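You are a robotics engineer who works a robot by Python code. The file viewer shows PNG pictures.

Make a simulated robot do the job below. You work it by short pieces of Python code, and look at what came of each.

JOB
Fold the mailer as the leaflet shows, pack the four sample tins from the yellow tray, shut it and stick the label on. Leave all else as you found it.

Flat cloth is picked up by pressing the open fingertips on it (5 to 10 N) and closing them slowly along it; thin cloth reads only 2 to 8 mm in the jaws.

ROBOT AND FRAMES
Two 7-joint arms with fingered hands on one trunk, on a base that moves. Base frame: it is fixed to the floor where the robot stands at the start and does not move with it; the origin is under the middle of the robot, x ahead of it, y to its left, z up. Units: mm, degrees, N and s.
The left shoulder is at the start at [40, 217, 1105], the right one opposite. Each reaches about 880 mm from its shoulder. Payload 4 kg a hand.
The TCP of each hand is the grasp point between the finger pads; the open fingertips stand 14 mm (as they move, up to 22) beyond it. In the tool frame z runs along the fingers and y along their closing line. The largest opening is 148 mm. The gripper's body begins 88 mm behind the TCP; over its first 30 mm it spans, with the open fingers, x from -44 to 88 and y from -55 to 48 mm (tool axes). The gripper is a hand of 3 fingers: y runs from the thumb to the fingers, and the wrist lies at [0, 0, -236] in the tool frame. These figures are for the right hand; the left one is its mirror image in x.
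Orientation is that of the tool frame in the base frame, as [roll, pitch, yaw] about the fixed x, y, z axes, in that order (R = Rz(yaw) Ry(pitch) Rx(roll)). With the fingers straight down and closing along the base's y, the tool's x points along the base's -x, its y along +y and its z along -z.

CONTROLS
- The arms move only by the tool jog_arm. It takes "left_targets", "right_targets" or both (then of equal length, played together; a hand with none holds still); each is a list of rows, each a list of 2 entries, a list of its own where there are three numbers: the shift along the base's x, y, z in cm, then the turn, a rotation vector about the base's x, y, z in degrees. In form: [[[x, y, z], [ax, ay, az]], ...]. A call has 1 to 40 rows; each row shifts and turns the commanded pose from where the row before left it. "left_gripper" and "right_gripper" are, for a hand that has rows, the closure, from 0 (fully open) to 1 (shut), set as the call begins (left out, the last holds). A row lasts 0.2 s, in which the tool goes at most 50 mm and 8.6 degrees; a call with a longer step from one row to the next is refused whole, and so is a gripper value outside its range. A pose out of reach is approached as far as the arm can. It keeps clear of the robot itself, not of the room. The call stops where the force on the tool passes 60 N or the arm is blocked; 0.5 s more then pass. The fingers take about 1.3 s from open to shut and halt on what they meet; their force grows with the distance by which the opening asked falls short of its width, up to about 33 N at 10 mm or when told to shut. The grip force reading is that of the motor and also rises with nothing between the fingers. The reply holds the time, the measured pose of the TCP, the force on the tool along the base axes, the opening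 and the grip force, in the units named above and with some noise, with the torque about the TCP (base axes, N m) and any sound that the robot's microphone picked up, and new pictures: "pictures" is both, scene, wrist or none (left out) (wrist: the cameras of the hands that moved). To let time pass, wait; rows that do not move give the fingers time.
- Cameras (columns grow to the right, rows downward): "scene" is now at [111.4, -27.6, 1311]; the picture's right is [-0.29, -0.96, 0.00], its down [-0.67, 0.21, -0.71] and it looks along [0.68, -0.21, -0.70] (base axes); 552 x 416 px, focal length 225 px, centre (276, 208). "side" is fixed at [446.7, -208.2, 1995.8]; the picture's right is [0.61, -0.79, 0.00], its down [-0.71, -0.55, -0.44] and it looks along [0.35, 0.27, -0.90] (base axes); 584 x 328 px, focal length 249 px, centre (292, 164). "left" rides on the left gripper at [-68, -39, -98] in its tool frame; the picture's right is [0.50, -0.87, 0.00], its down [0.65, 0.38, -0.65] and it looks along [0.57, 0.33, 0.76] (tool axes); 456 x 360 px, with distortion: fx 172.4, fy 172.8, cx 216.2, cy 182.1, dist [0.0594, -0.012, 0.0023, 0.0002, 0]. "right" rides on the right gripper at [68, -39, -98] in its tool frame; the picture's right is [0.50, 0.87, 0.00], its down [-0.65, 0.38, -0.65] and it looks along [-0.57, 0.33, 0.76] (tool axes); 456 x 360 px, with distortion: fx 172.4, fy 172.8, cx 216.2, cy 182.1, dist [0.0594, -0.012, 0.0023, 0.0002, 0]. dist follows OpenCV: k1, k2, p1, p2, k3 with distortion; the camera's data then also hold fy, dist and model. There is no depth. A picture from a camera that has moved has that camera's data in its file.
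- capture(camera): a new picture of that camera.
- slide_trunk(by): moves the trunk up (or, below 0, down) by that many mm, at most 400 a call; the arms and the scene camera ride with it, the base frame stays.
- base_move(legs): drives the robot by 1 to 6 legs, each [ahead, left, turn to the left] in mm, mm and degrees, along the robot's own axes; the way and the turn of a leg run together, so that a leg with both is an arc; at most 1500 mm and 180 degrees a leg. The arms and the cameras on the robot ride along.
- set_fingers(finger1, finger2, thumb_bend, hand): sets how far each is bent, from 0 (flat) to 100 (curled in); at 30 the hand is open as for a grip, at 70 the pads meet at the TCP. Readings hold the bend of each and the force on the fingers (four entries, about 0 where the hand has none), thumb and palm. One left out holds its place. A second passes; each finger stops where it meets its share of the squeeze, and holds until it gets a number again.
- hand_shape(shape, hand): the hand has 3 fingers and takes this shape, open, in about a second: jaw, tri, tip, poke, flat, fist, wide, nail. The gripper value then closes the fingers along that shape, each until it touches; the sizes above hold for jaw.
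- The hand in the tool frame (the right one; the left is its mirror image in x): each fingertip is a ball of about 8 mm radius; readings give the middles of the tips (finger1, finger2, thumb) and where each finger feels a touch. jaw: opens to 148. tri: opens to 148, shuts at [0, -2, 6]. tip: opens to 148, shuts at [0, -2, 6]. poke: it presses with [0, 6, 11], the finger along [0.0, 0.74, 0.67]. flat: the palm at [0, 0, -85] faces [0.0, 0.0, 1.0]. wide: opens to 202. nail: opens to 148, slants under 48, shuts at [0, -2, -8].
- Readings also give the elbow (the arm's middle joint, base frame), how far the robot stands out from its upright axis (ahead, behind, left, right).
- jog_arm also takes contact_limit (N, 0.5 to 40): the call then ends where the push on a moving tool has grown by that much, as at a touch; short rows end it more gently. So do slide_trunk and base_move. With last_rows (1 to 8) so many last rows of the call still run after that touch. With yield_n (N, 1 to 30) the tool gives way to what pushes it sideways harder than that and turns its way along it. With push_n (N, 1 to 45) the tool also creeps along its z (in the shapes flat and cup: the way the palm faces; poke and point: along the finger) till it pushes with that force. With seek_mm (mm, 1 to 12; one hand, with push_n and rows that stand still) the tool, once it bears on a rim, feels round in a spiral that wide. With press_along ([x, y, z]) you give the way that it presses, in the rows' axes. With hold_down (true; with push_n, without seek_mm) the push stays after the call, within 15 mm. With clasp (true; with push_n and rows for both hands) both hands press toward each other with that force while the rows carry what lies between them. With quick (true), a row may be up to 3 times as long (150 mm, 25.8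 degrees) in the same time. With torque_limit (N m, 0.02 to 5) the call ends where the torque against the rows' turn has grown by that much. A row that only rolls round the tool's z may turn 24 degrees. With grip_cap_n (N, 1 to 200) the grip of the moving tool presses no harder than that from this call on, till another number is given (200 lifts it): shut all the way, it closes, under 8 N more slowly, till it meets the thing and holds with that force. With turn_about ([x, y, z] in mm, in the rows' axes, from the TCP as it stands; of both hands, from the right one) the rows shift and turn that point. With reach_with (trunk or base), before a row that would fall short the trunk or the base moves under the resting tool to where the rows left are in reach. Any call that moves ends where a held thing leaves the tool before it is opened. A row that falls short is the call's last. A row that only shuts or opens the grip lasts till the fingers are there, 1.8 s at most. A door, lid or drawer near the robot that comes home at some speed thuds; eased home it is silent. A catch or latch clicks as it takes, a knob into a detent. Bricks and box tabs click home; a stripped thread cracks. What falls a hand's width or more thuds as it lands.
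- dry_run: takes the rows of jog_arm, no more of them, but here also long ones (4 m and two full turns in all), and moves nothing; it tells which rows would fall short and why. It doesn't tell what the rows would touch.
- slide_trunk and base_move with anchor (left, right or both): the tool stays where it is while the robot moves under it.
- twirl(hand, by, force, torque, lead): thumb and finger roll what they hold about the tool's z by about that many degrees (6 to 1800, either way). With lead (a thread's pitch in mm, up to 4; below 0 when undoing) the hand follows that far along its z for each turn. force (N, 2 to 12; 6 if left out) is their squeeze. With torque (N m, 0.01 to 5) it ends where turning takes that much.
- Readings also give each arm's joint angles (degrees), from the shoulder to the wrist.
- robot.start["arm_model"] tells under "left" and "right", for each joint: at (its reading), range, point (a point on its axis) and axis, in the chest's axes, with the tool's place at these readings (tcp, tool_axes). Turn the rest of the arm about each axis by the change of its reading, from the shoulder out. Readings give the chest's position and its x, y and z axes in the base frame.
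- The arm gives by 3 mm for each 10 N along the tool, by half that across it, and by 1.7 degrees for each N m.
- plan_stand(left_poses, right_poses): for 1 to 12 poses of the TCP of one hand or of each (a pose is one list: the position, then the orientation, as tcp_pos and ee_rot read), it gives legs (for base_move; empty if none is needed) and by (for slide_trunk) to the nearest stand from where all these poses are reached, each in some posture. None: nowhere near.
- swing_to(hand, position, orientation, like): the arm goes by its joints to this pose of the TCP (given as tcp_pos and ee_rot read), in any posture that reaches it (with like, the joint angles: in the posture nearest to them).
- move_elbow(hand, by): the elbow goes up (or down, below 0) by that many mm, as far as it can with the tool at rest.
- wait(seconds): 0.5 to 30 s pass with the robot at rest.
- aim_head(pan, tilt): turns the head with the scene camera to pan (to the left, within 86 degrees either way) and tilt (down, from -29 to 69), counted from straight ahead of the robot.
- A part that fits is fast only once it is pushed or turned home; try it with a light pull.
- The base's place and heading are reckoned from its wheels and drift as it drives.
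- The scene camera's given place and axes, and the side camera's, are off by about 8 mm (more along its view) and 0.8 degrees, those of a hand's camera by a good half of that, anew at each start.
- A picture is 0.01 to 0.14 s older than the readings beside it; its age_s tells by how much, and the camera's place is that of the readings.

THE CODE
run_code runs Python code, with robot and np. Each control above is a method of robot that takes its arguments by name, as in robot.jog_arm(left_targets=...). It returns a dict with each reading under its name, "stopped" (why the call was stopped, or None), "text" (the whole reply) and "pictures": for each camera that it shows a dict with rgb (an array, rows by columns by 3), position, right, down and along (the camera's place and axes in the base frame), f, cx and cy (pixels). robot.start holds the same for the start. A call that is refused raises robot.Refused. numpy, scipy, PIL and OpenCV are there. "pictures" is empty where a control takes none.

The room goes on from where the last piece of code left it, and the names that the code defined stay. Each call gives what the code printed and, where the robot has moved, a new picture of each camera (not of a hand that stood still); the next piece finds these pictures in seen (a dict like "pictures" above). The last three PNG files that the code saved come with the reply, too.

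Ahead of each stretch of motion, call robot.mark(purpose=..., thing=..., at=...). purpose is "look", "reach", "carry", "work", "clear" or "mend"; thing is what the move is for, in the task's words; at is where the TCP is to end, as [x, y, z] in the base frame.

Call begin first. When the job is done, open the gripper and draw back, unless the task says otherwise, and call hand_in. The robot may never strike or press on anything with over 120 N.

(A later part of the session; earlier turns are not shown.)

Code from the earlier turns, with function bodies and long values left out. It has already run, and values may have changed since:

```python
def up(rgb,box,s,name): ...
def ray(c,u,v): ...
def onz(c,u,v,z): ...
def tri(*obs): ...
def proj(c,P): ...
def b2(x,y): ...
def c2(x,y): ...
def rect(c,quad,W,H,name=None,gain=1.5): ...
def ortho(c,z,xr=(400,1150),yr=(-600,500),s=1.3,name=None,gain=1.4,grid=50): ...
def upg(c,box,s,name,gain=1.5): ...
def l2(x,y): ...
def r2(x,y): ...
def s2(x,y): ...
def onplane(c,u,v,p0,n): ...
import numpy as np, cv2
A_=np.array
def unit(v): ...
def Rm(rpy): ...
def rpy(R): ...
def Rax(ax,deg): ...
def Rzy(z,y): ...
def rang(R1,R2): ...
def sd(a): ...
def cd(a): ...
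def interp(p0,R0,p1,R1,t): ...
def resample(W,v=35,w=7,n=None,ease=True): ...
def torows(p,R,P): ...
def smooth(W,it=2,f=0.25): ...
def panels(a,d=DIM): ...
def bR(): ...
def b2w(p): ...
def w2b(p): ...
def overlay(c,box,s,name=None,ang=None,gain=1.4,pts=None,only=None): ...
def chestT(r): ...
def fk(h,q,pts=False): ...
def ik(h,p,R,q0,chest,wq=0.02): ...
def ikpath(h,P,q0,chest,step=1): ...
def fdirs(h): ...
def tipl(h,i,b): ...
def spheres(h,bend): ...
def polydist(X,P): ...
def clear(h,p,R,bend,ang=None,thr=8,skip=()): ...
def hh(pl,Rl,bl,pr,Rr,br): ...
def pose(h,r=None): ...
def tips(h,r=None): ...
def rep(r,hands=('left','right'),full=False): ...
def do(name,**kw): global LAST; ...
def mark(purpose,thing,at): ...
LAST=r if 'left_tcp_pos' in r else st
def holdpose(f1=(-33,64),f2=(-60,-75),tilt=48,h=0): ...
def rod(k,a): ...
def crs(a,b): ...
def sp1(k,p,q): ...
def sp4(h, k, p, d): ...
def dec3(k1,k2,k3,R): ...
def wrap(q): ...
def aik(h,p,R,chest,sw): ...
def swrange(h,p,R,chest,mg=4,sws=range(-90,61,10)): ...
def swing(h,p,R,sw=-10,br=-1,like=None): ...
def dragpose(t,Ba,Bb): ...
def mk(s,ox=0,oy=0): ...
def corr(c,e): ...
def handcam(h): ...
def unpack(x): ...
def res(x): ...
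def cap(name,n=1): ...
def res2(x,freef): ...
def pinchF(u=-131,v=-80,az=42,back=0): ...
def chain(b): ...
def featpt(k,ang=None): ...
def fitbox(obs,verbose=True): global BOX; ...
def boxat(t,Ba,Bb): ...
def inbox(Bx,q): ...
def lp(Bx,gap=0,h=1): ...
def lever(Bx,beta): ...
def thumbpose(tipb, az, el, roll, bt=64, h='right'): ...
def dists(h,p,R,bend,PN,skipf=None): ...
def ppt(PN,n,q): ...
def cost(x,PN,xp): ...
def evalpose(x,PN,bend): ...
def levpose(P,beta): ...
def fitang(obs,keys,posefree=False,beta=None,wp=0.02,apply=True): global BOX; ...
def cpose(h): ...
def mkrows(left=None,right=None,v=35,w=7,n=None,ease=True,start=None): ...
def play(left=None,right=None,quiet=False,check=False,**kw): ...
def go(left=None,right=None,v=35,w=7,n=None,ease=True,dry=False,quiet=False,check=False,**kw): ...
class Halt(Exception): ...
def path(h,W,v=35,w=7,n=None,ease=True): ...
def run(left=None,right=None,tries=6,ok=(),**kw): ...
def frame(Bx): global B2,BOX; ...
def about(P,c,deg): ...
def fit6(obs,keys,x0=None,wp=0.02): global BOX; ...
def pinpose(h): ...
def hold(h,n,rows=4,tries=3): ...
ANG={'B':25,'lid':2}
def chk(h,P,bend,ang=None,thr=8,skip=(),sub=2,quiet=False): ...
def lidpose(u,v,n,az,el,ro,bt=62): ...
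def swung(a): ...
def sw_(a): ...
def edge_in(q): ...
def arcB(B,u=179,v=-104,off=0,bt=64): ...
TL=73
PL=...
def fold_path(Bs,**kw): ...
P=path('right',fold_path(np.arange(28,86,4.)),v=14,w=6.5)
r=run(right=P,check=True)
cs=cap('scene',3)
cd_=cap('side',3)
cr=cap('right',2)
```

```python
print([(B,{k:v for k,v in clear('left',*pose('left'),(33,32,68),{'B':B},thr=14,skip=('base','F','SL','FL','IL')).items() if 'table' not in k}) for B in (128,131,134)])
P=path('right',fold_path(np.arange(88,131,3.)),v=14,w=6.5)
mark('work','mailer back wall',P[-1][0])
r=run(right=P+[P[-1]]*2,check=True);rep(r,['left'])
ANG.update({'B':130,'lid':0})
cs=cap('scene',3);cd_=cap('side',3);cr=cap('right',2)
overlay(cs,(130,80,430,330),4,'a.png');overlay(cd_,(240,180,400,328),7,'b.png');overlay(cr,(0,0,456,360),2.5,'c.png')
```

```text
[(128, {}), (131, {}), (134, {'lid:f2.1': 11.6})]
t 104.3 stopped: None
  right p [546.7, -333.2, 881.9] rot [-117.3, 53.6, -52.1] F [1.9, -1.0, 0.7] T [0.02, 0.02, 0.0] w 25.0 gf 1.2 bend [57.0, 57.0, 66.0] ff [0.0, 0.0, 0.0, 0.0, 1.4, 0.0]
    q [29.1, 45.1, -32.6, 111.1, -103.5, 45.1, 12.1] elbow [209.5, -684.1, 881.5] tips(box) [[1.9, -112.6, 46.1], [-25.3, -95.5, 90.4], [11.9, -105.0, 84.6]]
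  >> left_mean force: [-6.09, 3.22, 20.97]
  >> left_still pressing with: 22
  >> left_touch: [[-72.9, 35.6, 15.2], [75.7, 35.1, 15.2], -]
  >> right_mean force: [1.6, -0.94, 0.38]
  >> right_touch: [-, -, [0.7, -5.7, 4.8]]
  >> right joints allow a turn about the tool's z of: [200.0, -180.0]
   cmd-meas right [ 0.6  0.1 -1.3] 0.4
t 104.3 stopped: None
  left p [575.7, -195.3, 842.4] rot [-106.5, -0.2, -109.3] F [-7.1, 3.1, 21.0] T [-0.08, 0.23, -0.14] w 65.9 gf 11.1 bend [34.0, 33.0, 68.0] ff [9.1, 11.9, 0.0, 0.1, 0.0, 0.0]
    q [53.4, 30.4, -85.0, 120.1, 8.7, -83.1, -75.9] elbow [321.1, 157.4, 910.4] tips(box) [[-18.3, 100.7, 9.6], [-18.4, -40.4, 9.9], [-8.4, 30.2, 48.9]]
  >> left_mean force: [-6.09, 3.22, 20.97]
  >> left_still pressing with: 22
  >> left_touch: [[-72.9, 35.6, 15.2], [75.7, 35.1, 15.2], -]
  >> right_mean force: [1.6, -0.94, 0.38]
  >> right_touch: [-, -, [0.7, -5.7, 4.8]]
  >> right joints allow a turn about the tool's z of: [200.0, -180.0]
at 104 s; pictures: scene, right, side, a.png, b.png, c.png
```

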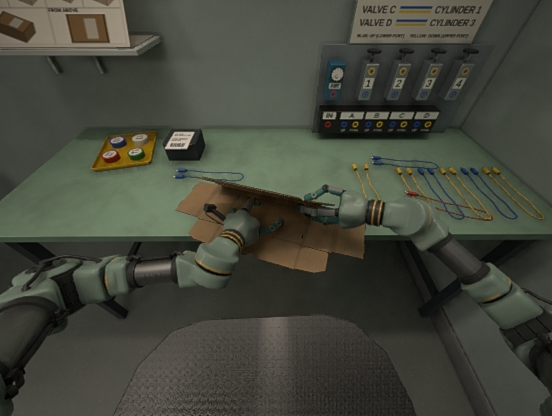

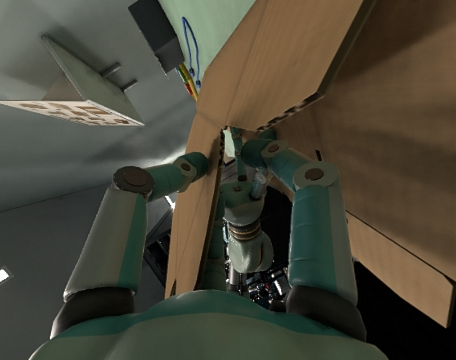

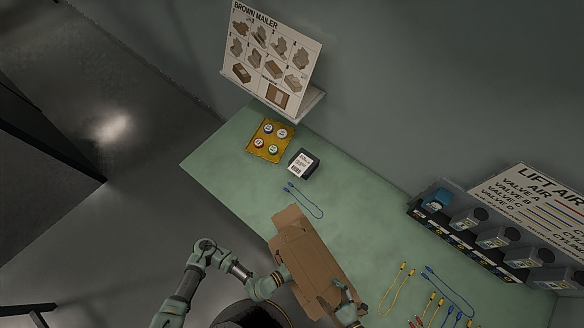

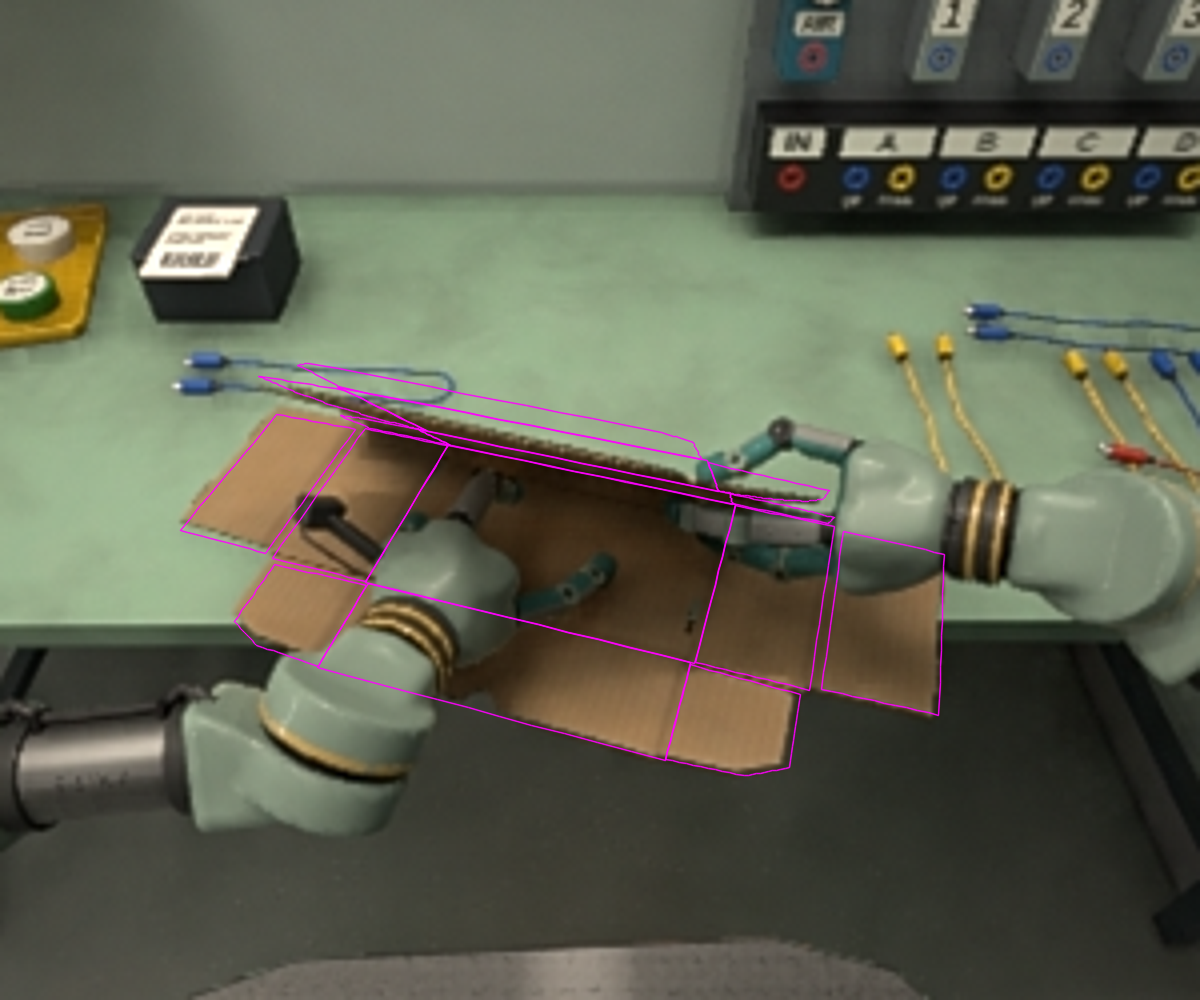

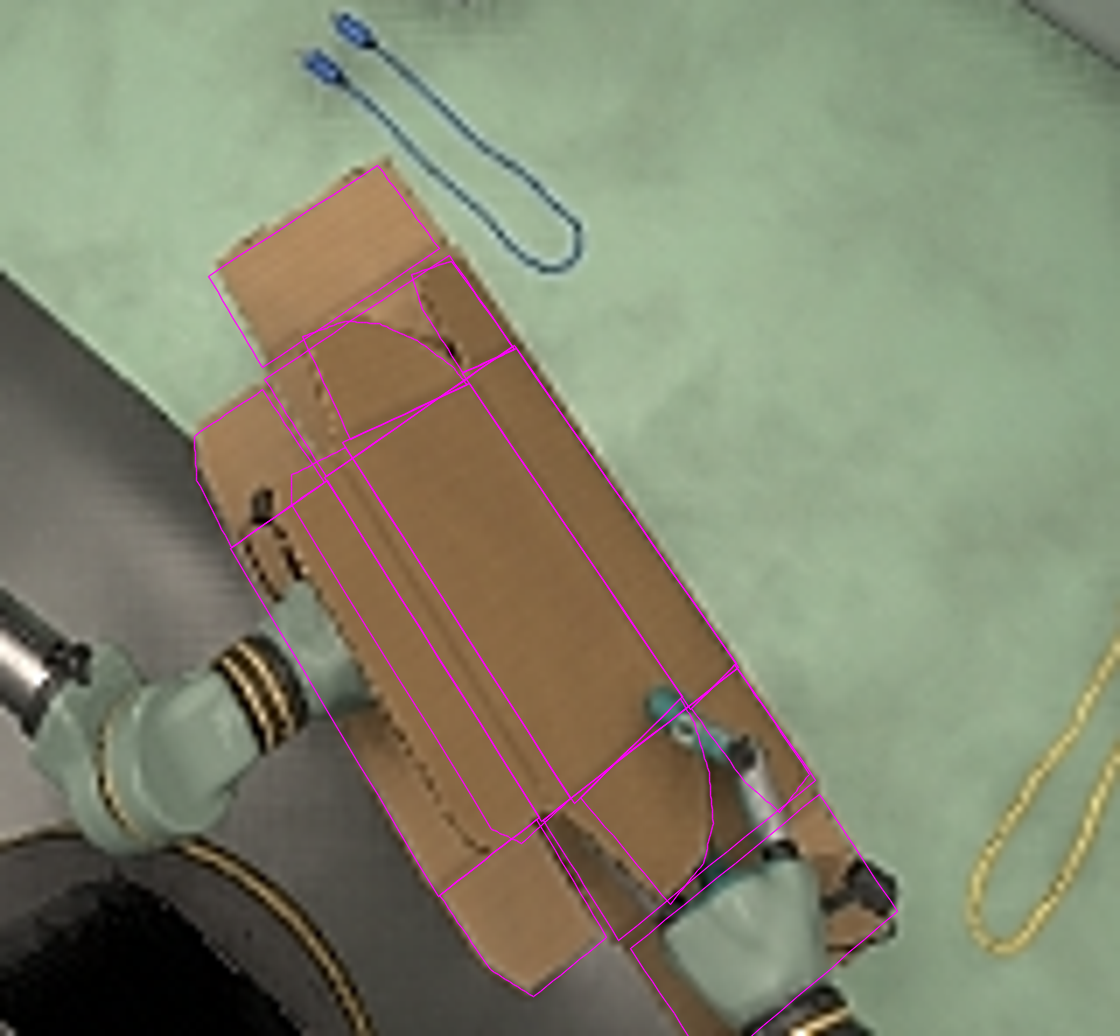

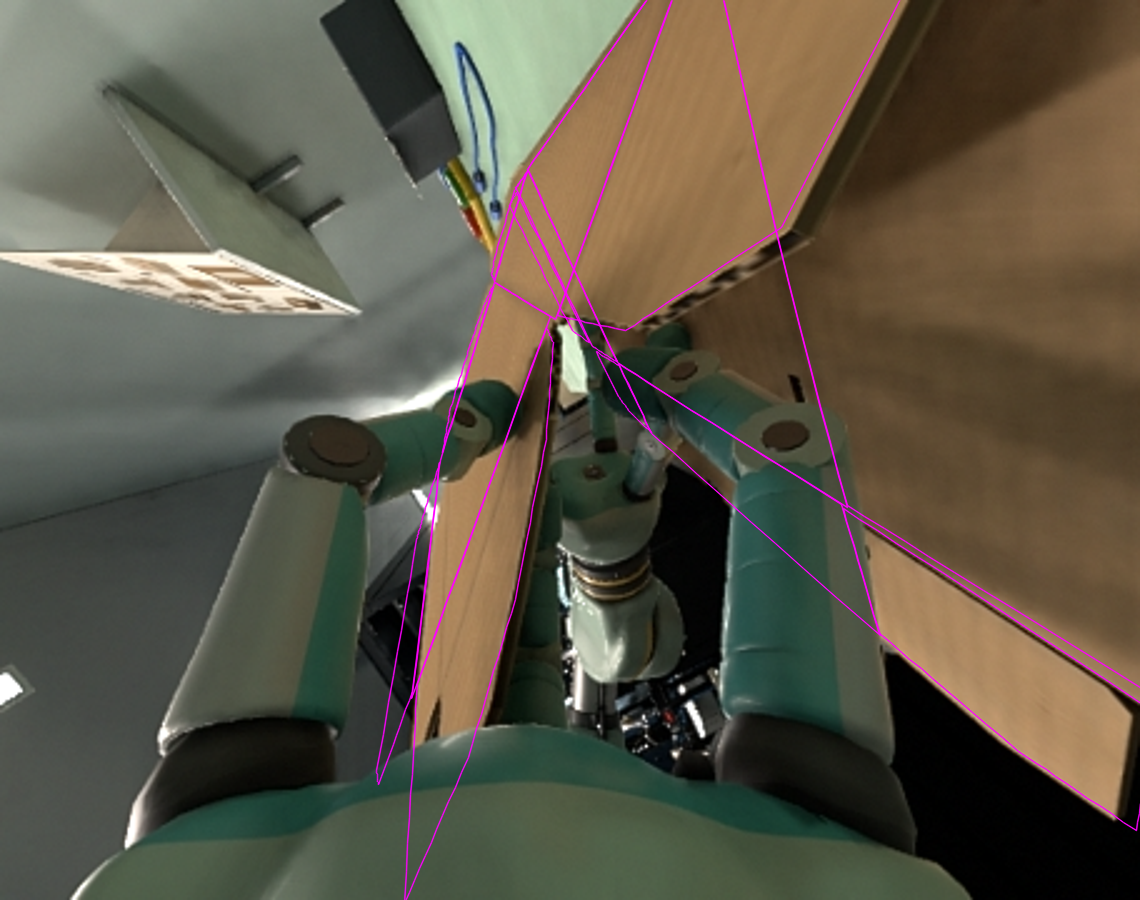

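```python
P=path('right',fold_path(np.arange(126,99,-3.)),v=14,w=6.5)
mark('work','mailer back wall',P[-1][0])
r=run(right=P+[P[-1]]*2,check=True)
ANG.update({'B':102,'lid':0})
cs=cap('scene',3);cd_=cap('side',3);cr=cap('right',2)
overlay(cs,(130,80,430,330),4,'a.png');overlay(cd_,(240,180,400,328),7,'b.png');overlay(cr,(0,0,456,360),2.5,'c.png')
```

```text
t 106.8 stopped: None
  right p [590.1, -348.5, 905.6] rot [-168.1, 74.1, -100.5] F [0.3, -0.6, 0.6] T [-0.03, 0.01, 0.0] w 24.3 gf 0.6 bend [57.0, 57.0, 67.0] ff [0.1, 0.0, 0.0, 0.0, 0.8, 0.1]
    q [39.0, 41.7, -32.3, 96.0, -91.2, 58.9, 21.8] elbow [254.8, -666.8, 901.0] tips(box) [[32.0, -110.6, 72.9], [29.9, -96.2, 125.7], [57.9, -105.6, 101.9]]
  >> left_mean force: [-6.35, 2.91, 20.98]
  >> left_still pressing with: 22
  >> left_touch: [[-73.1, 35.4, 14.6], [74.5, 35.1, 14.5], -]
  >> right_mean force: [0.57, -0.35, 0.35]
  >> right_touch: [-, -, [1.4, -3.8, 4.6]]
  >> right joints allow a turn about the tool's z of: [150.0, -190.0]
   cmd-meas right [-0.1  1.2  1.3] 0.5
at 107 s; pictures: scene, right, side, a.png, b.png, c.png
```

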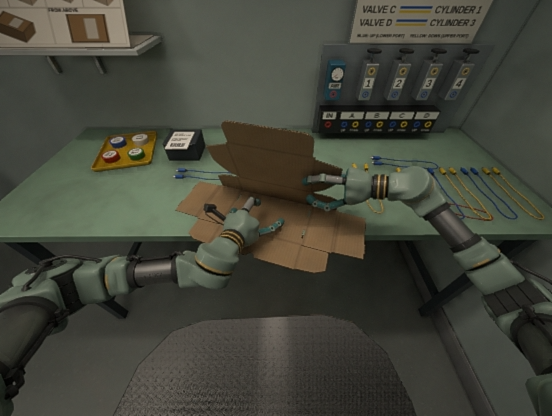

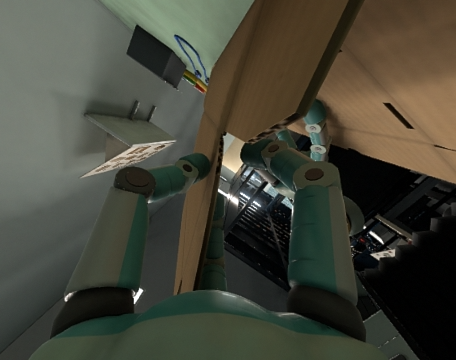

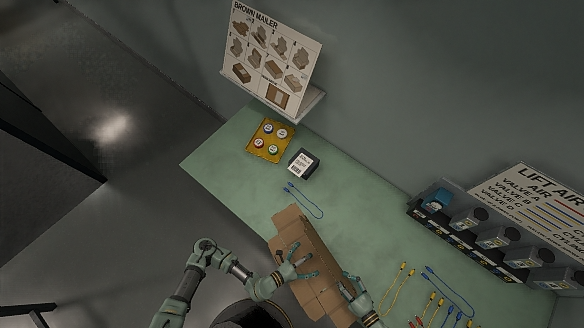

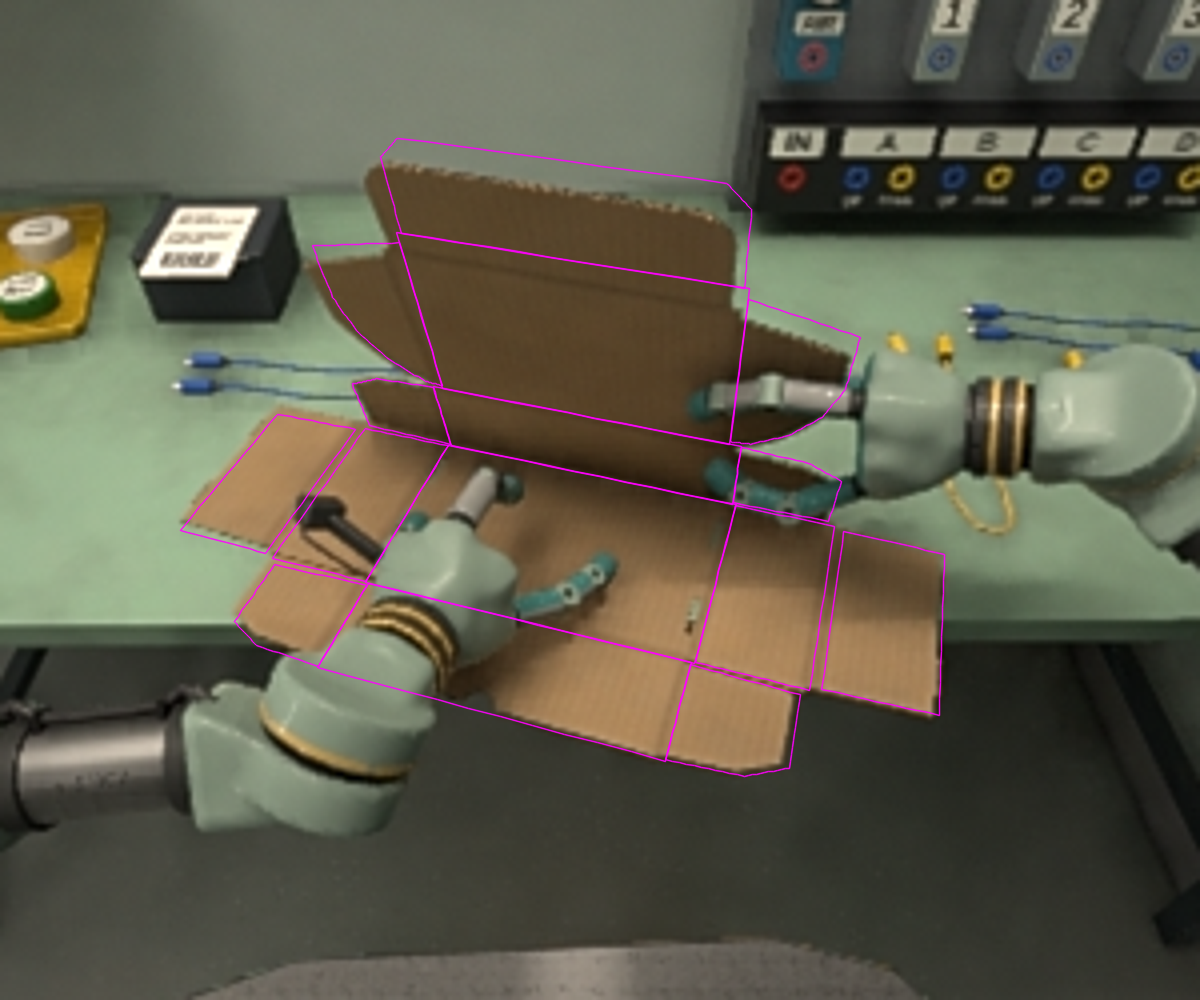

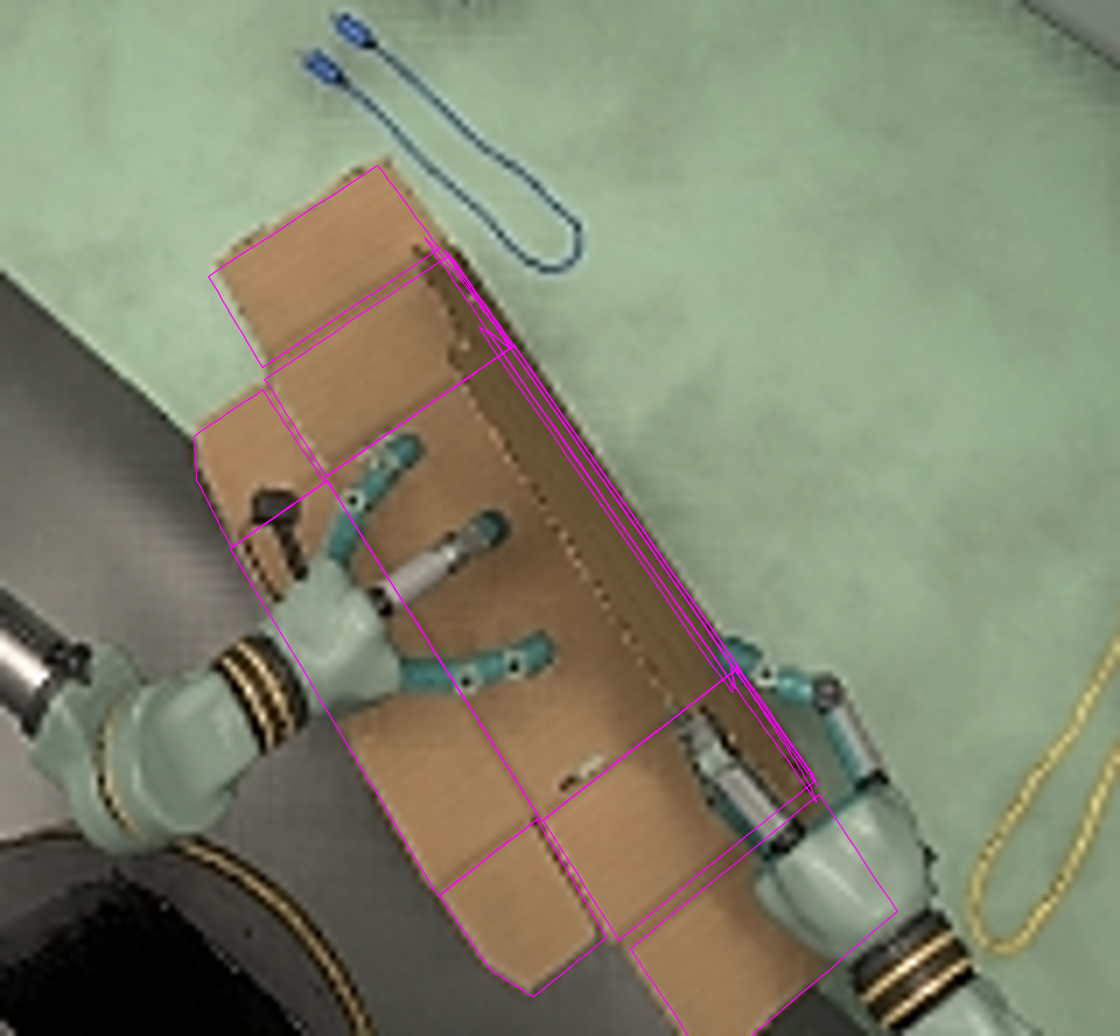

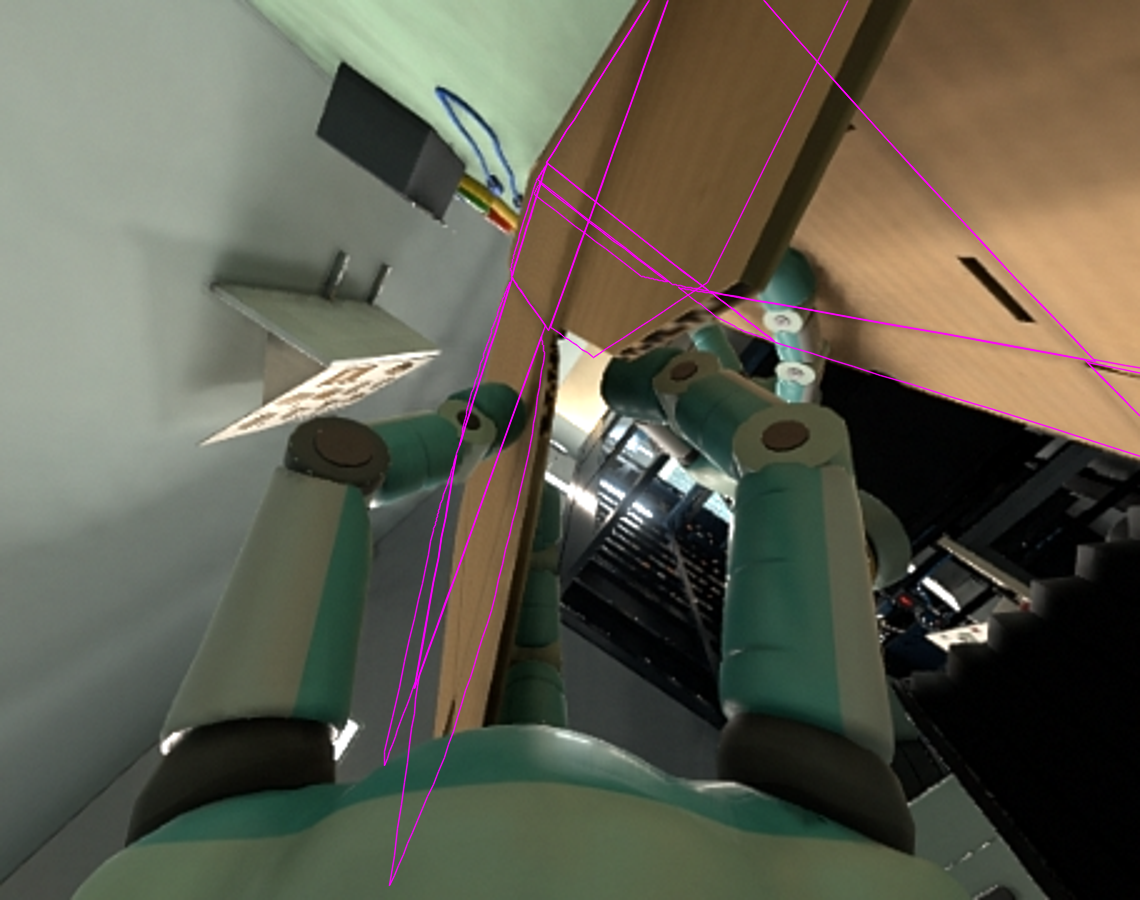

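```python
P=path('right',fold_path(np.arange(99,77,-3.)),v=14,w=6.5)
mark('work','mailer back wall',P[-1][0])
r=run(right=P+[P[-1]]*2,check=True)
ANG.update({'B':84,'lid':0})
cs=cap('scene',3);cd_=cap('side',3);cr=cap('right',2)
overlay(cs,(130,80,430,330),4,'a.png');overlay(cd_,(240,180,400,328),7,'b.png');overlay(cr,(0,0,456,360),2.5,'c.png')
```

```text
t 108.2 stopped: None
  right p [633.2, -360.1, 910.8] rot [126.7, 62.9, -165.3] F [0.3, -1.0, 0.4] T [-0.03, 0.01, -0.02] w 24.0 gf 0.1 bend [57.0, 57.0, 67.0] ff [0.0, 0.1, 0.0, 0.0, 0.6, 0.1]
    q [47.6, 38.0, -35.2, 79.5, -86.0, 69.3, 32.2] elbow [293.6, -646.4, 920.7] tips(box) [[65.4, -106.0, 86.8], [86.3, -92.6, 135.6], [101.2, -102.9, 102.3]]
  >> left_mean force: [-6.26, 3.01, 20.88]
  >> left_still pressing with: 22
  >> left_touch: [[-73.1, 34.0, 14.9], [74.8, 34.3, 15.0], -]
  >> right_mean force: [0.11, -0.34, -0.5]
  >> right_touch: [-, -, [2.0, -4.0, 3.8]]
  >> right joints allow a turn about the tool's z of: [140.0, -200.0]
   cmd-meas right [-0.9 -0.9 -0.4] 0.4
at 108 s; pictures: scene, right, side, a.png, b.png, c.png
```

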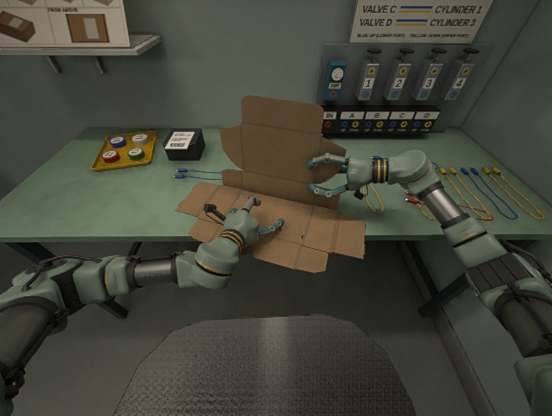

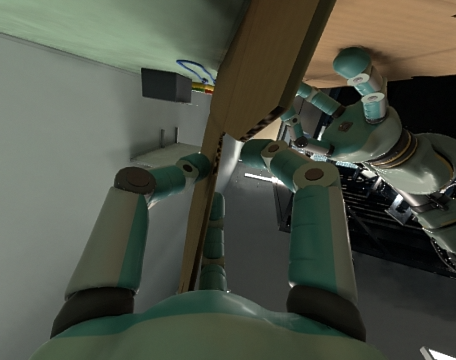

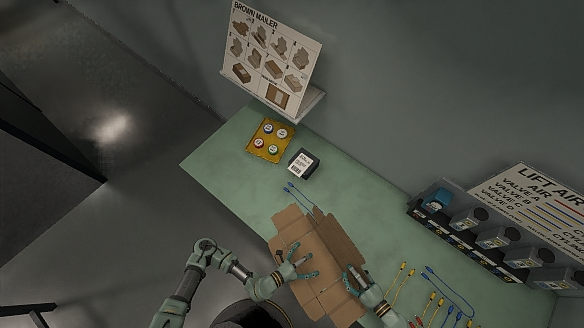

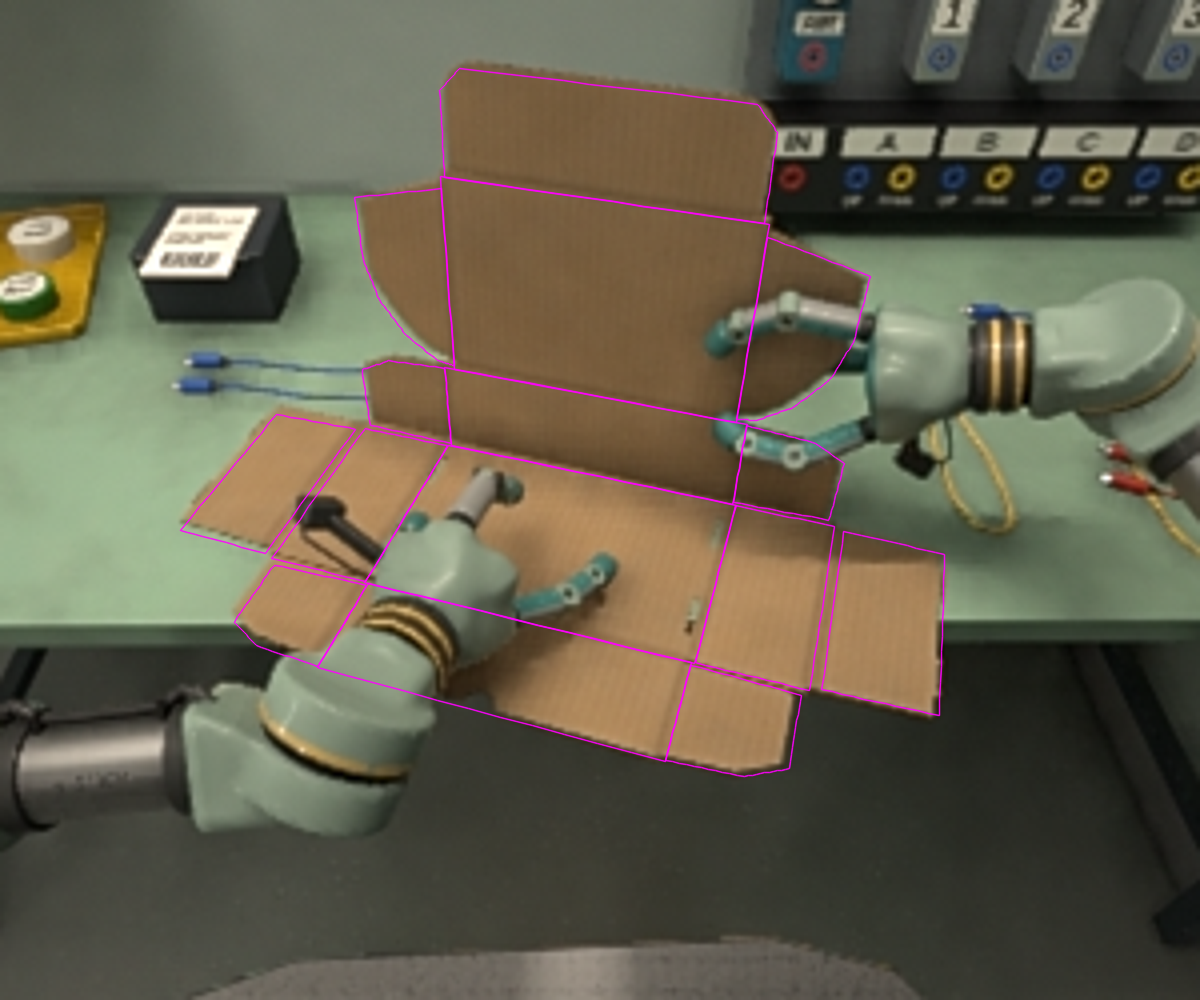

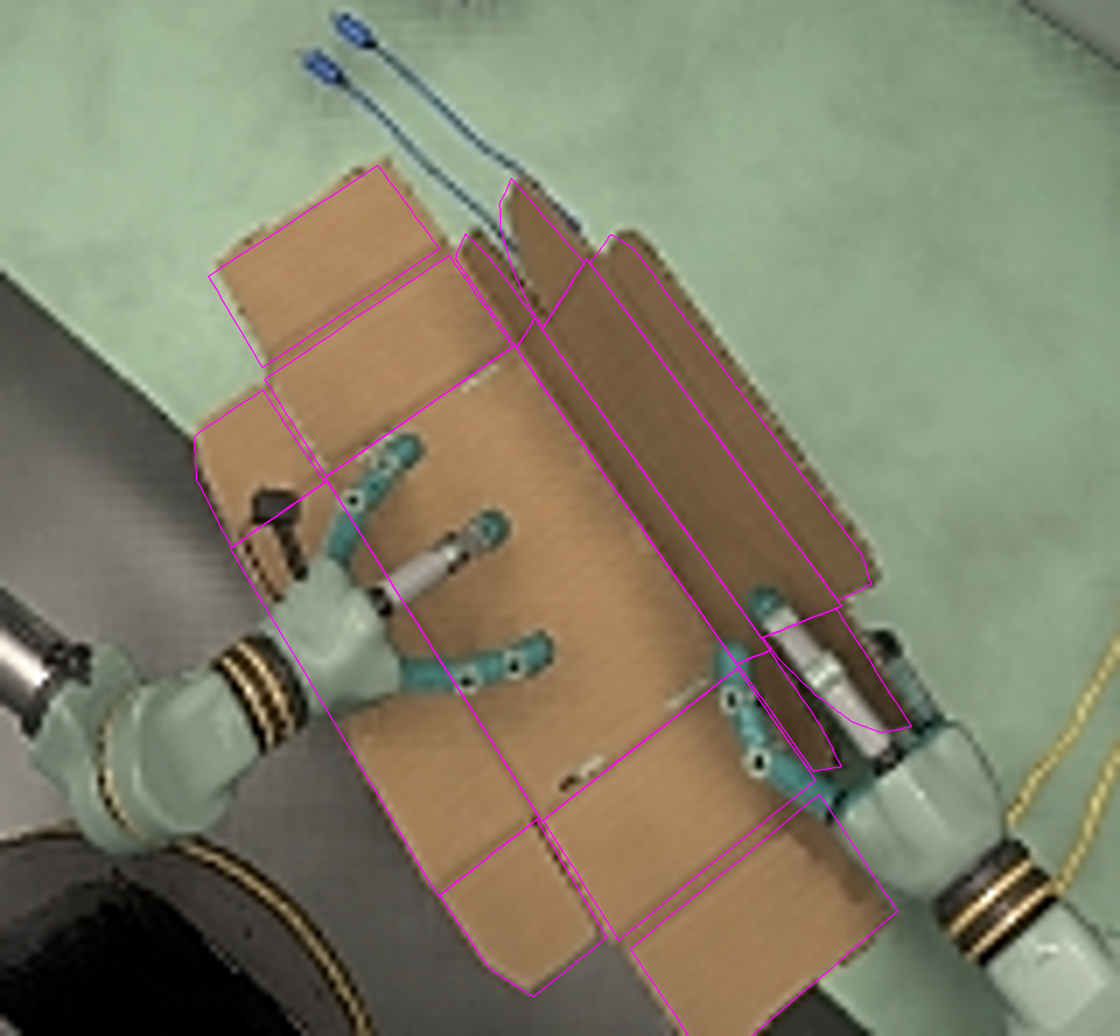

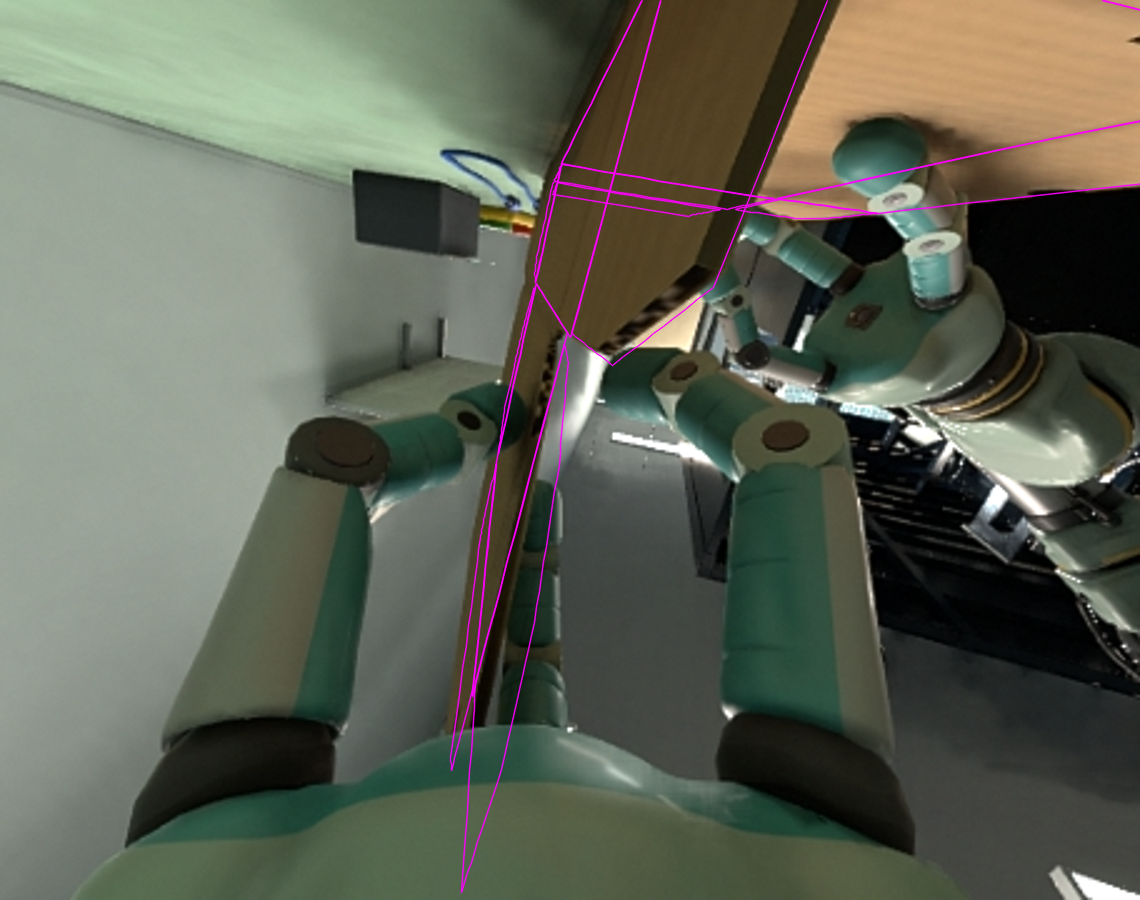

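```python
for i in range(4):
    r=do('wait',seconds=1.0);print(r['clock'],r['right_finger forces'],r['right_mean force'],r['right_bend'],r.get('right_touch'),r.get('left_still pressing with'))
```

```text
109.2 [0.1, 0.1, 0.0, 0.0, 0.5, 0.0] [0.45, -0.3, -0.39] [57.0, 57.0, 67.0] [None, None, [2.2, -4.3, 4.6]] 22
110.2 [0.0, 0.1, 0.0, 0.0, 0.6, 0.0] [0.45, -0.09, -0.48] [57.0, 57.0, 67.0] [None, None, [1.8, -4.0, 4.3]] 22
111.2 [0.0, 0.1, 0.0, 0.0, 0.4, 0.1] [0.45, -0.19, -0.42] [57.0, 57.0, 67.0] [None, None, [1.8, -3.6, 4.8]] 22
112.2 [0.0, 0.1, 0.0, 0.0, 0.4, 0.0] [0.34, -0.3, -0.35] [57.0, 57.0, 67.0] [None, None, [2.3, -3.9, 3.1]] 22
at 112 s; pictures: scene, side
```

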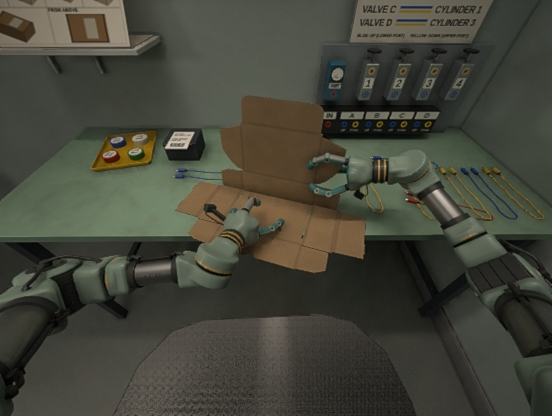

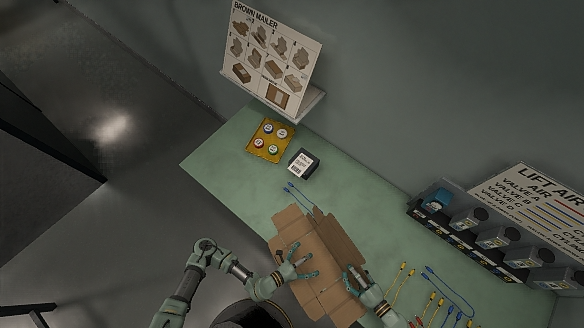

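```python
mark('clear','mailer back wall',arcB(45)[0])
Bn=78
while Bn>30:
    P=path('right',fold_path([Bn-5,Bn-10]),v=14,w=6.5);Bn-=10
    r=run(right=P+[P[-1]]*2,quiet=True)
    F=bR().T@A_(r['right_mean force'])
    print(Bn,r['right_finger forces'],F.round(2),r['right_bend'],r.get('right_touch'),w2b(tips('right')[2]).round(1))
    if not r.get('right_touch') or r['right_touch'][2] is None: 
        if r['right_finger forces'][4]<0.15: break
ANG.update({'B':Bn+5,'lid':0})
cs=cap('scene',3);cd_=cap('side',3);cr=cap('right',2)
overlay(cs,(130,80,430,330),4,'a.png');overlay(cd_,(240,180,400,328),7,'b.png');overlay(cr,(0,0,456,360),2.5,'c.png')
```

```text
68 [0.0, 0.3, 0.1, 0.0, 0.6, 0.1] [ 0.5 -0.3  0.1] [57.0, 57.0, 67.0] [None, None, [1.9, -4.0, 3.5]] [ 117.7 -103.    96.3]
58 [0.1, 0.3, 0.0, 0.0, 0.5, 0.0] [ 0.6 -0.3 -0.3] [57.0, 57.0, 67.0] [None, None, [2.5, -4.9, 4.2]] [ 134.7 -104.2   87. ]
48 [0.0, 0.2, 0.0, 0.0, 0.4, 0.1] [ 0.6 -0.1 -0.2] [57.0, 57.0, 67.0] None [ 149.2 -105.2   75.2]
38 [0.1, 0.7, 0.1, 0.0, 1.1, 0.0] [-0.3 -0.3 -0.1] [57.0, 57.0, 67.0] [None, [-30.1, 9.4, 9.1], [2.2, -5.2, 2.9]] [ 160.  -100.9   63. ]
28 [0.0, 1.3, 0.1, 0.0, 1.4, 0.0] [-0.1  0.1 -0. ] [57.0, 55.0, 67.0] [None, [-35.9, 10.5, 8.1], [1.6, -5.0, 3.0]] [ 169.5 -103.2   48.5]
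at 121 s; pictures: scene, right, side, a.png, b.png, c.png
```

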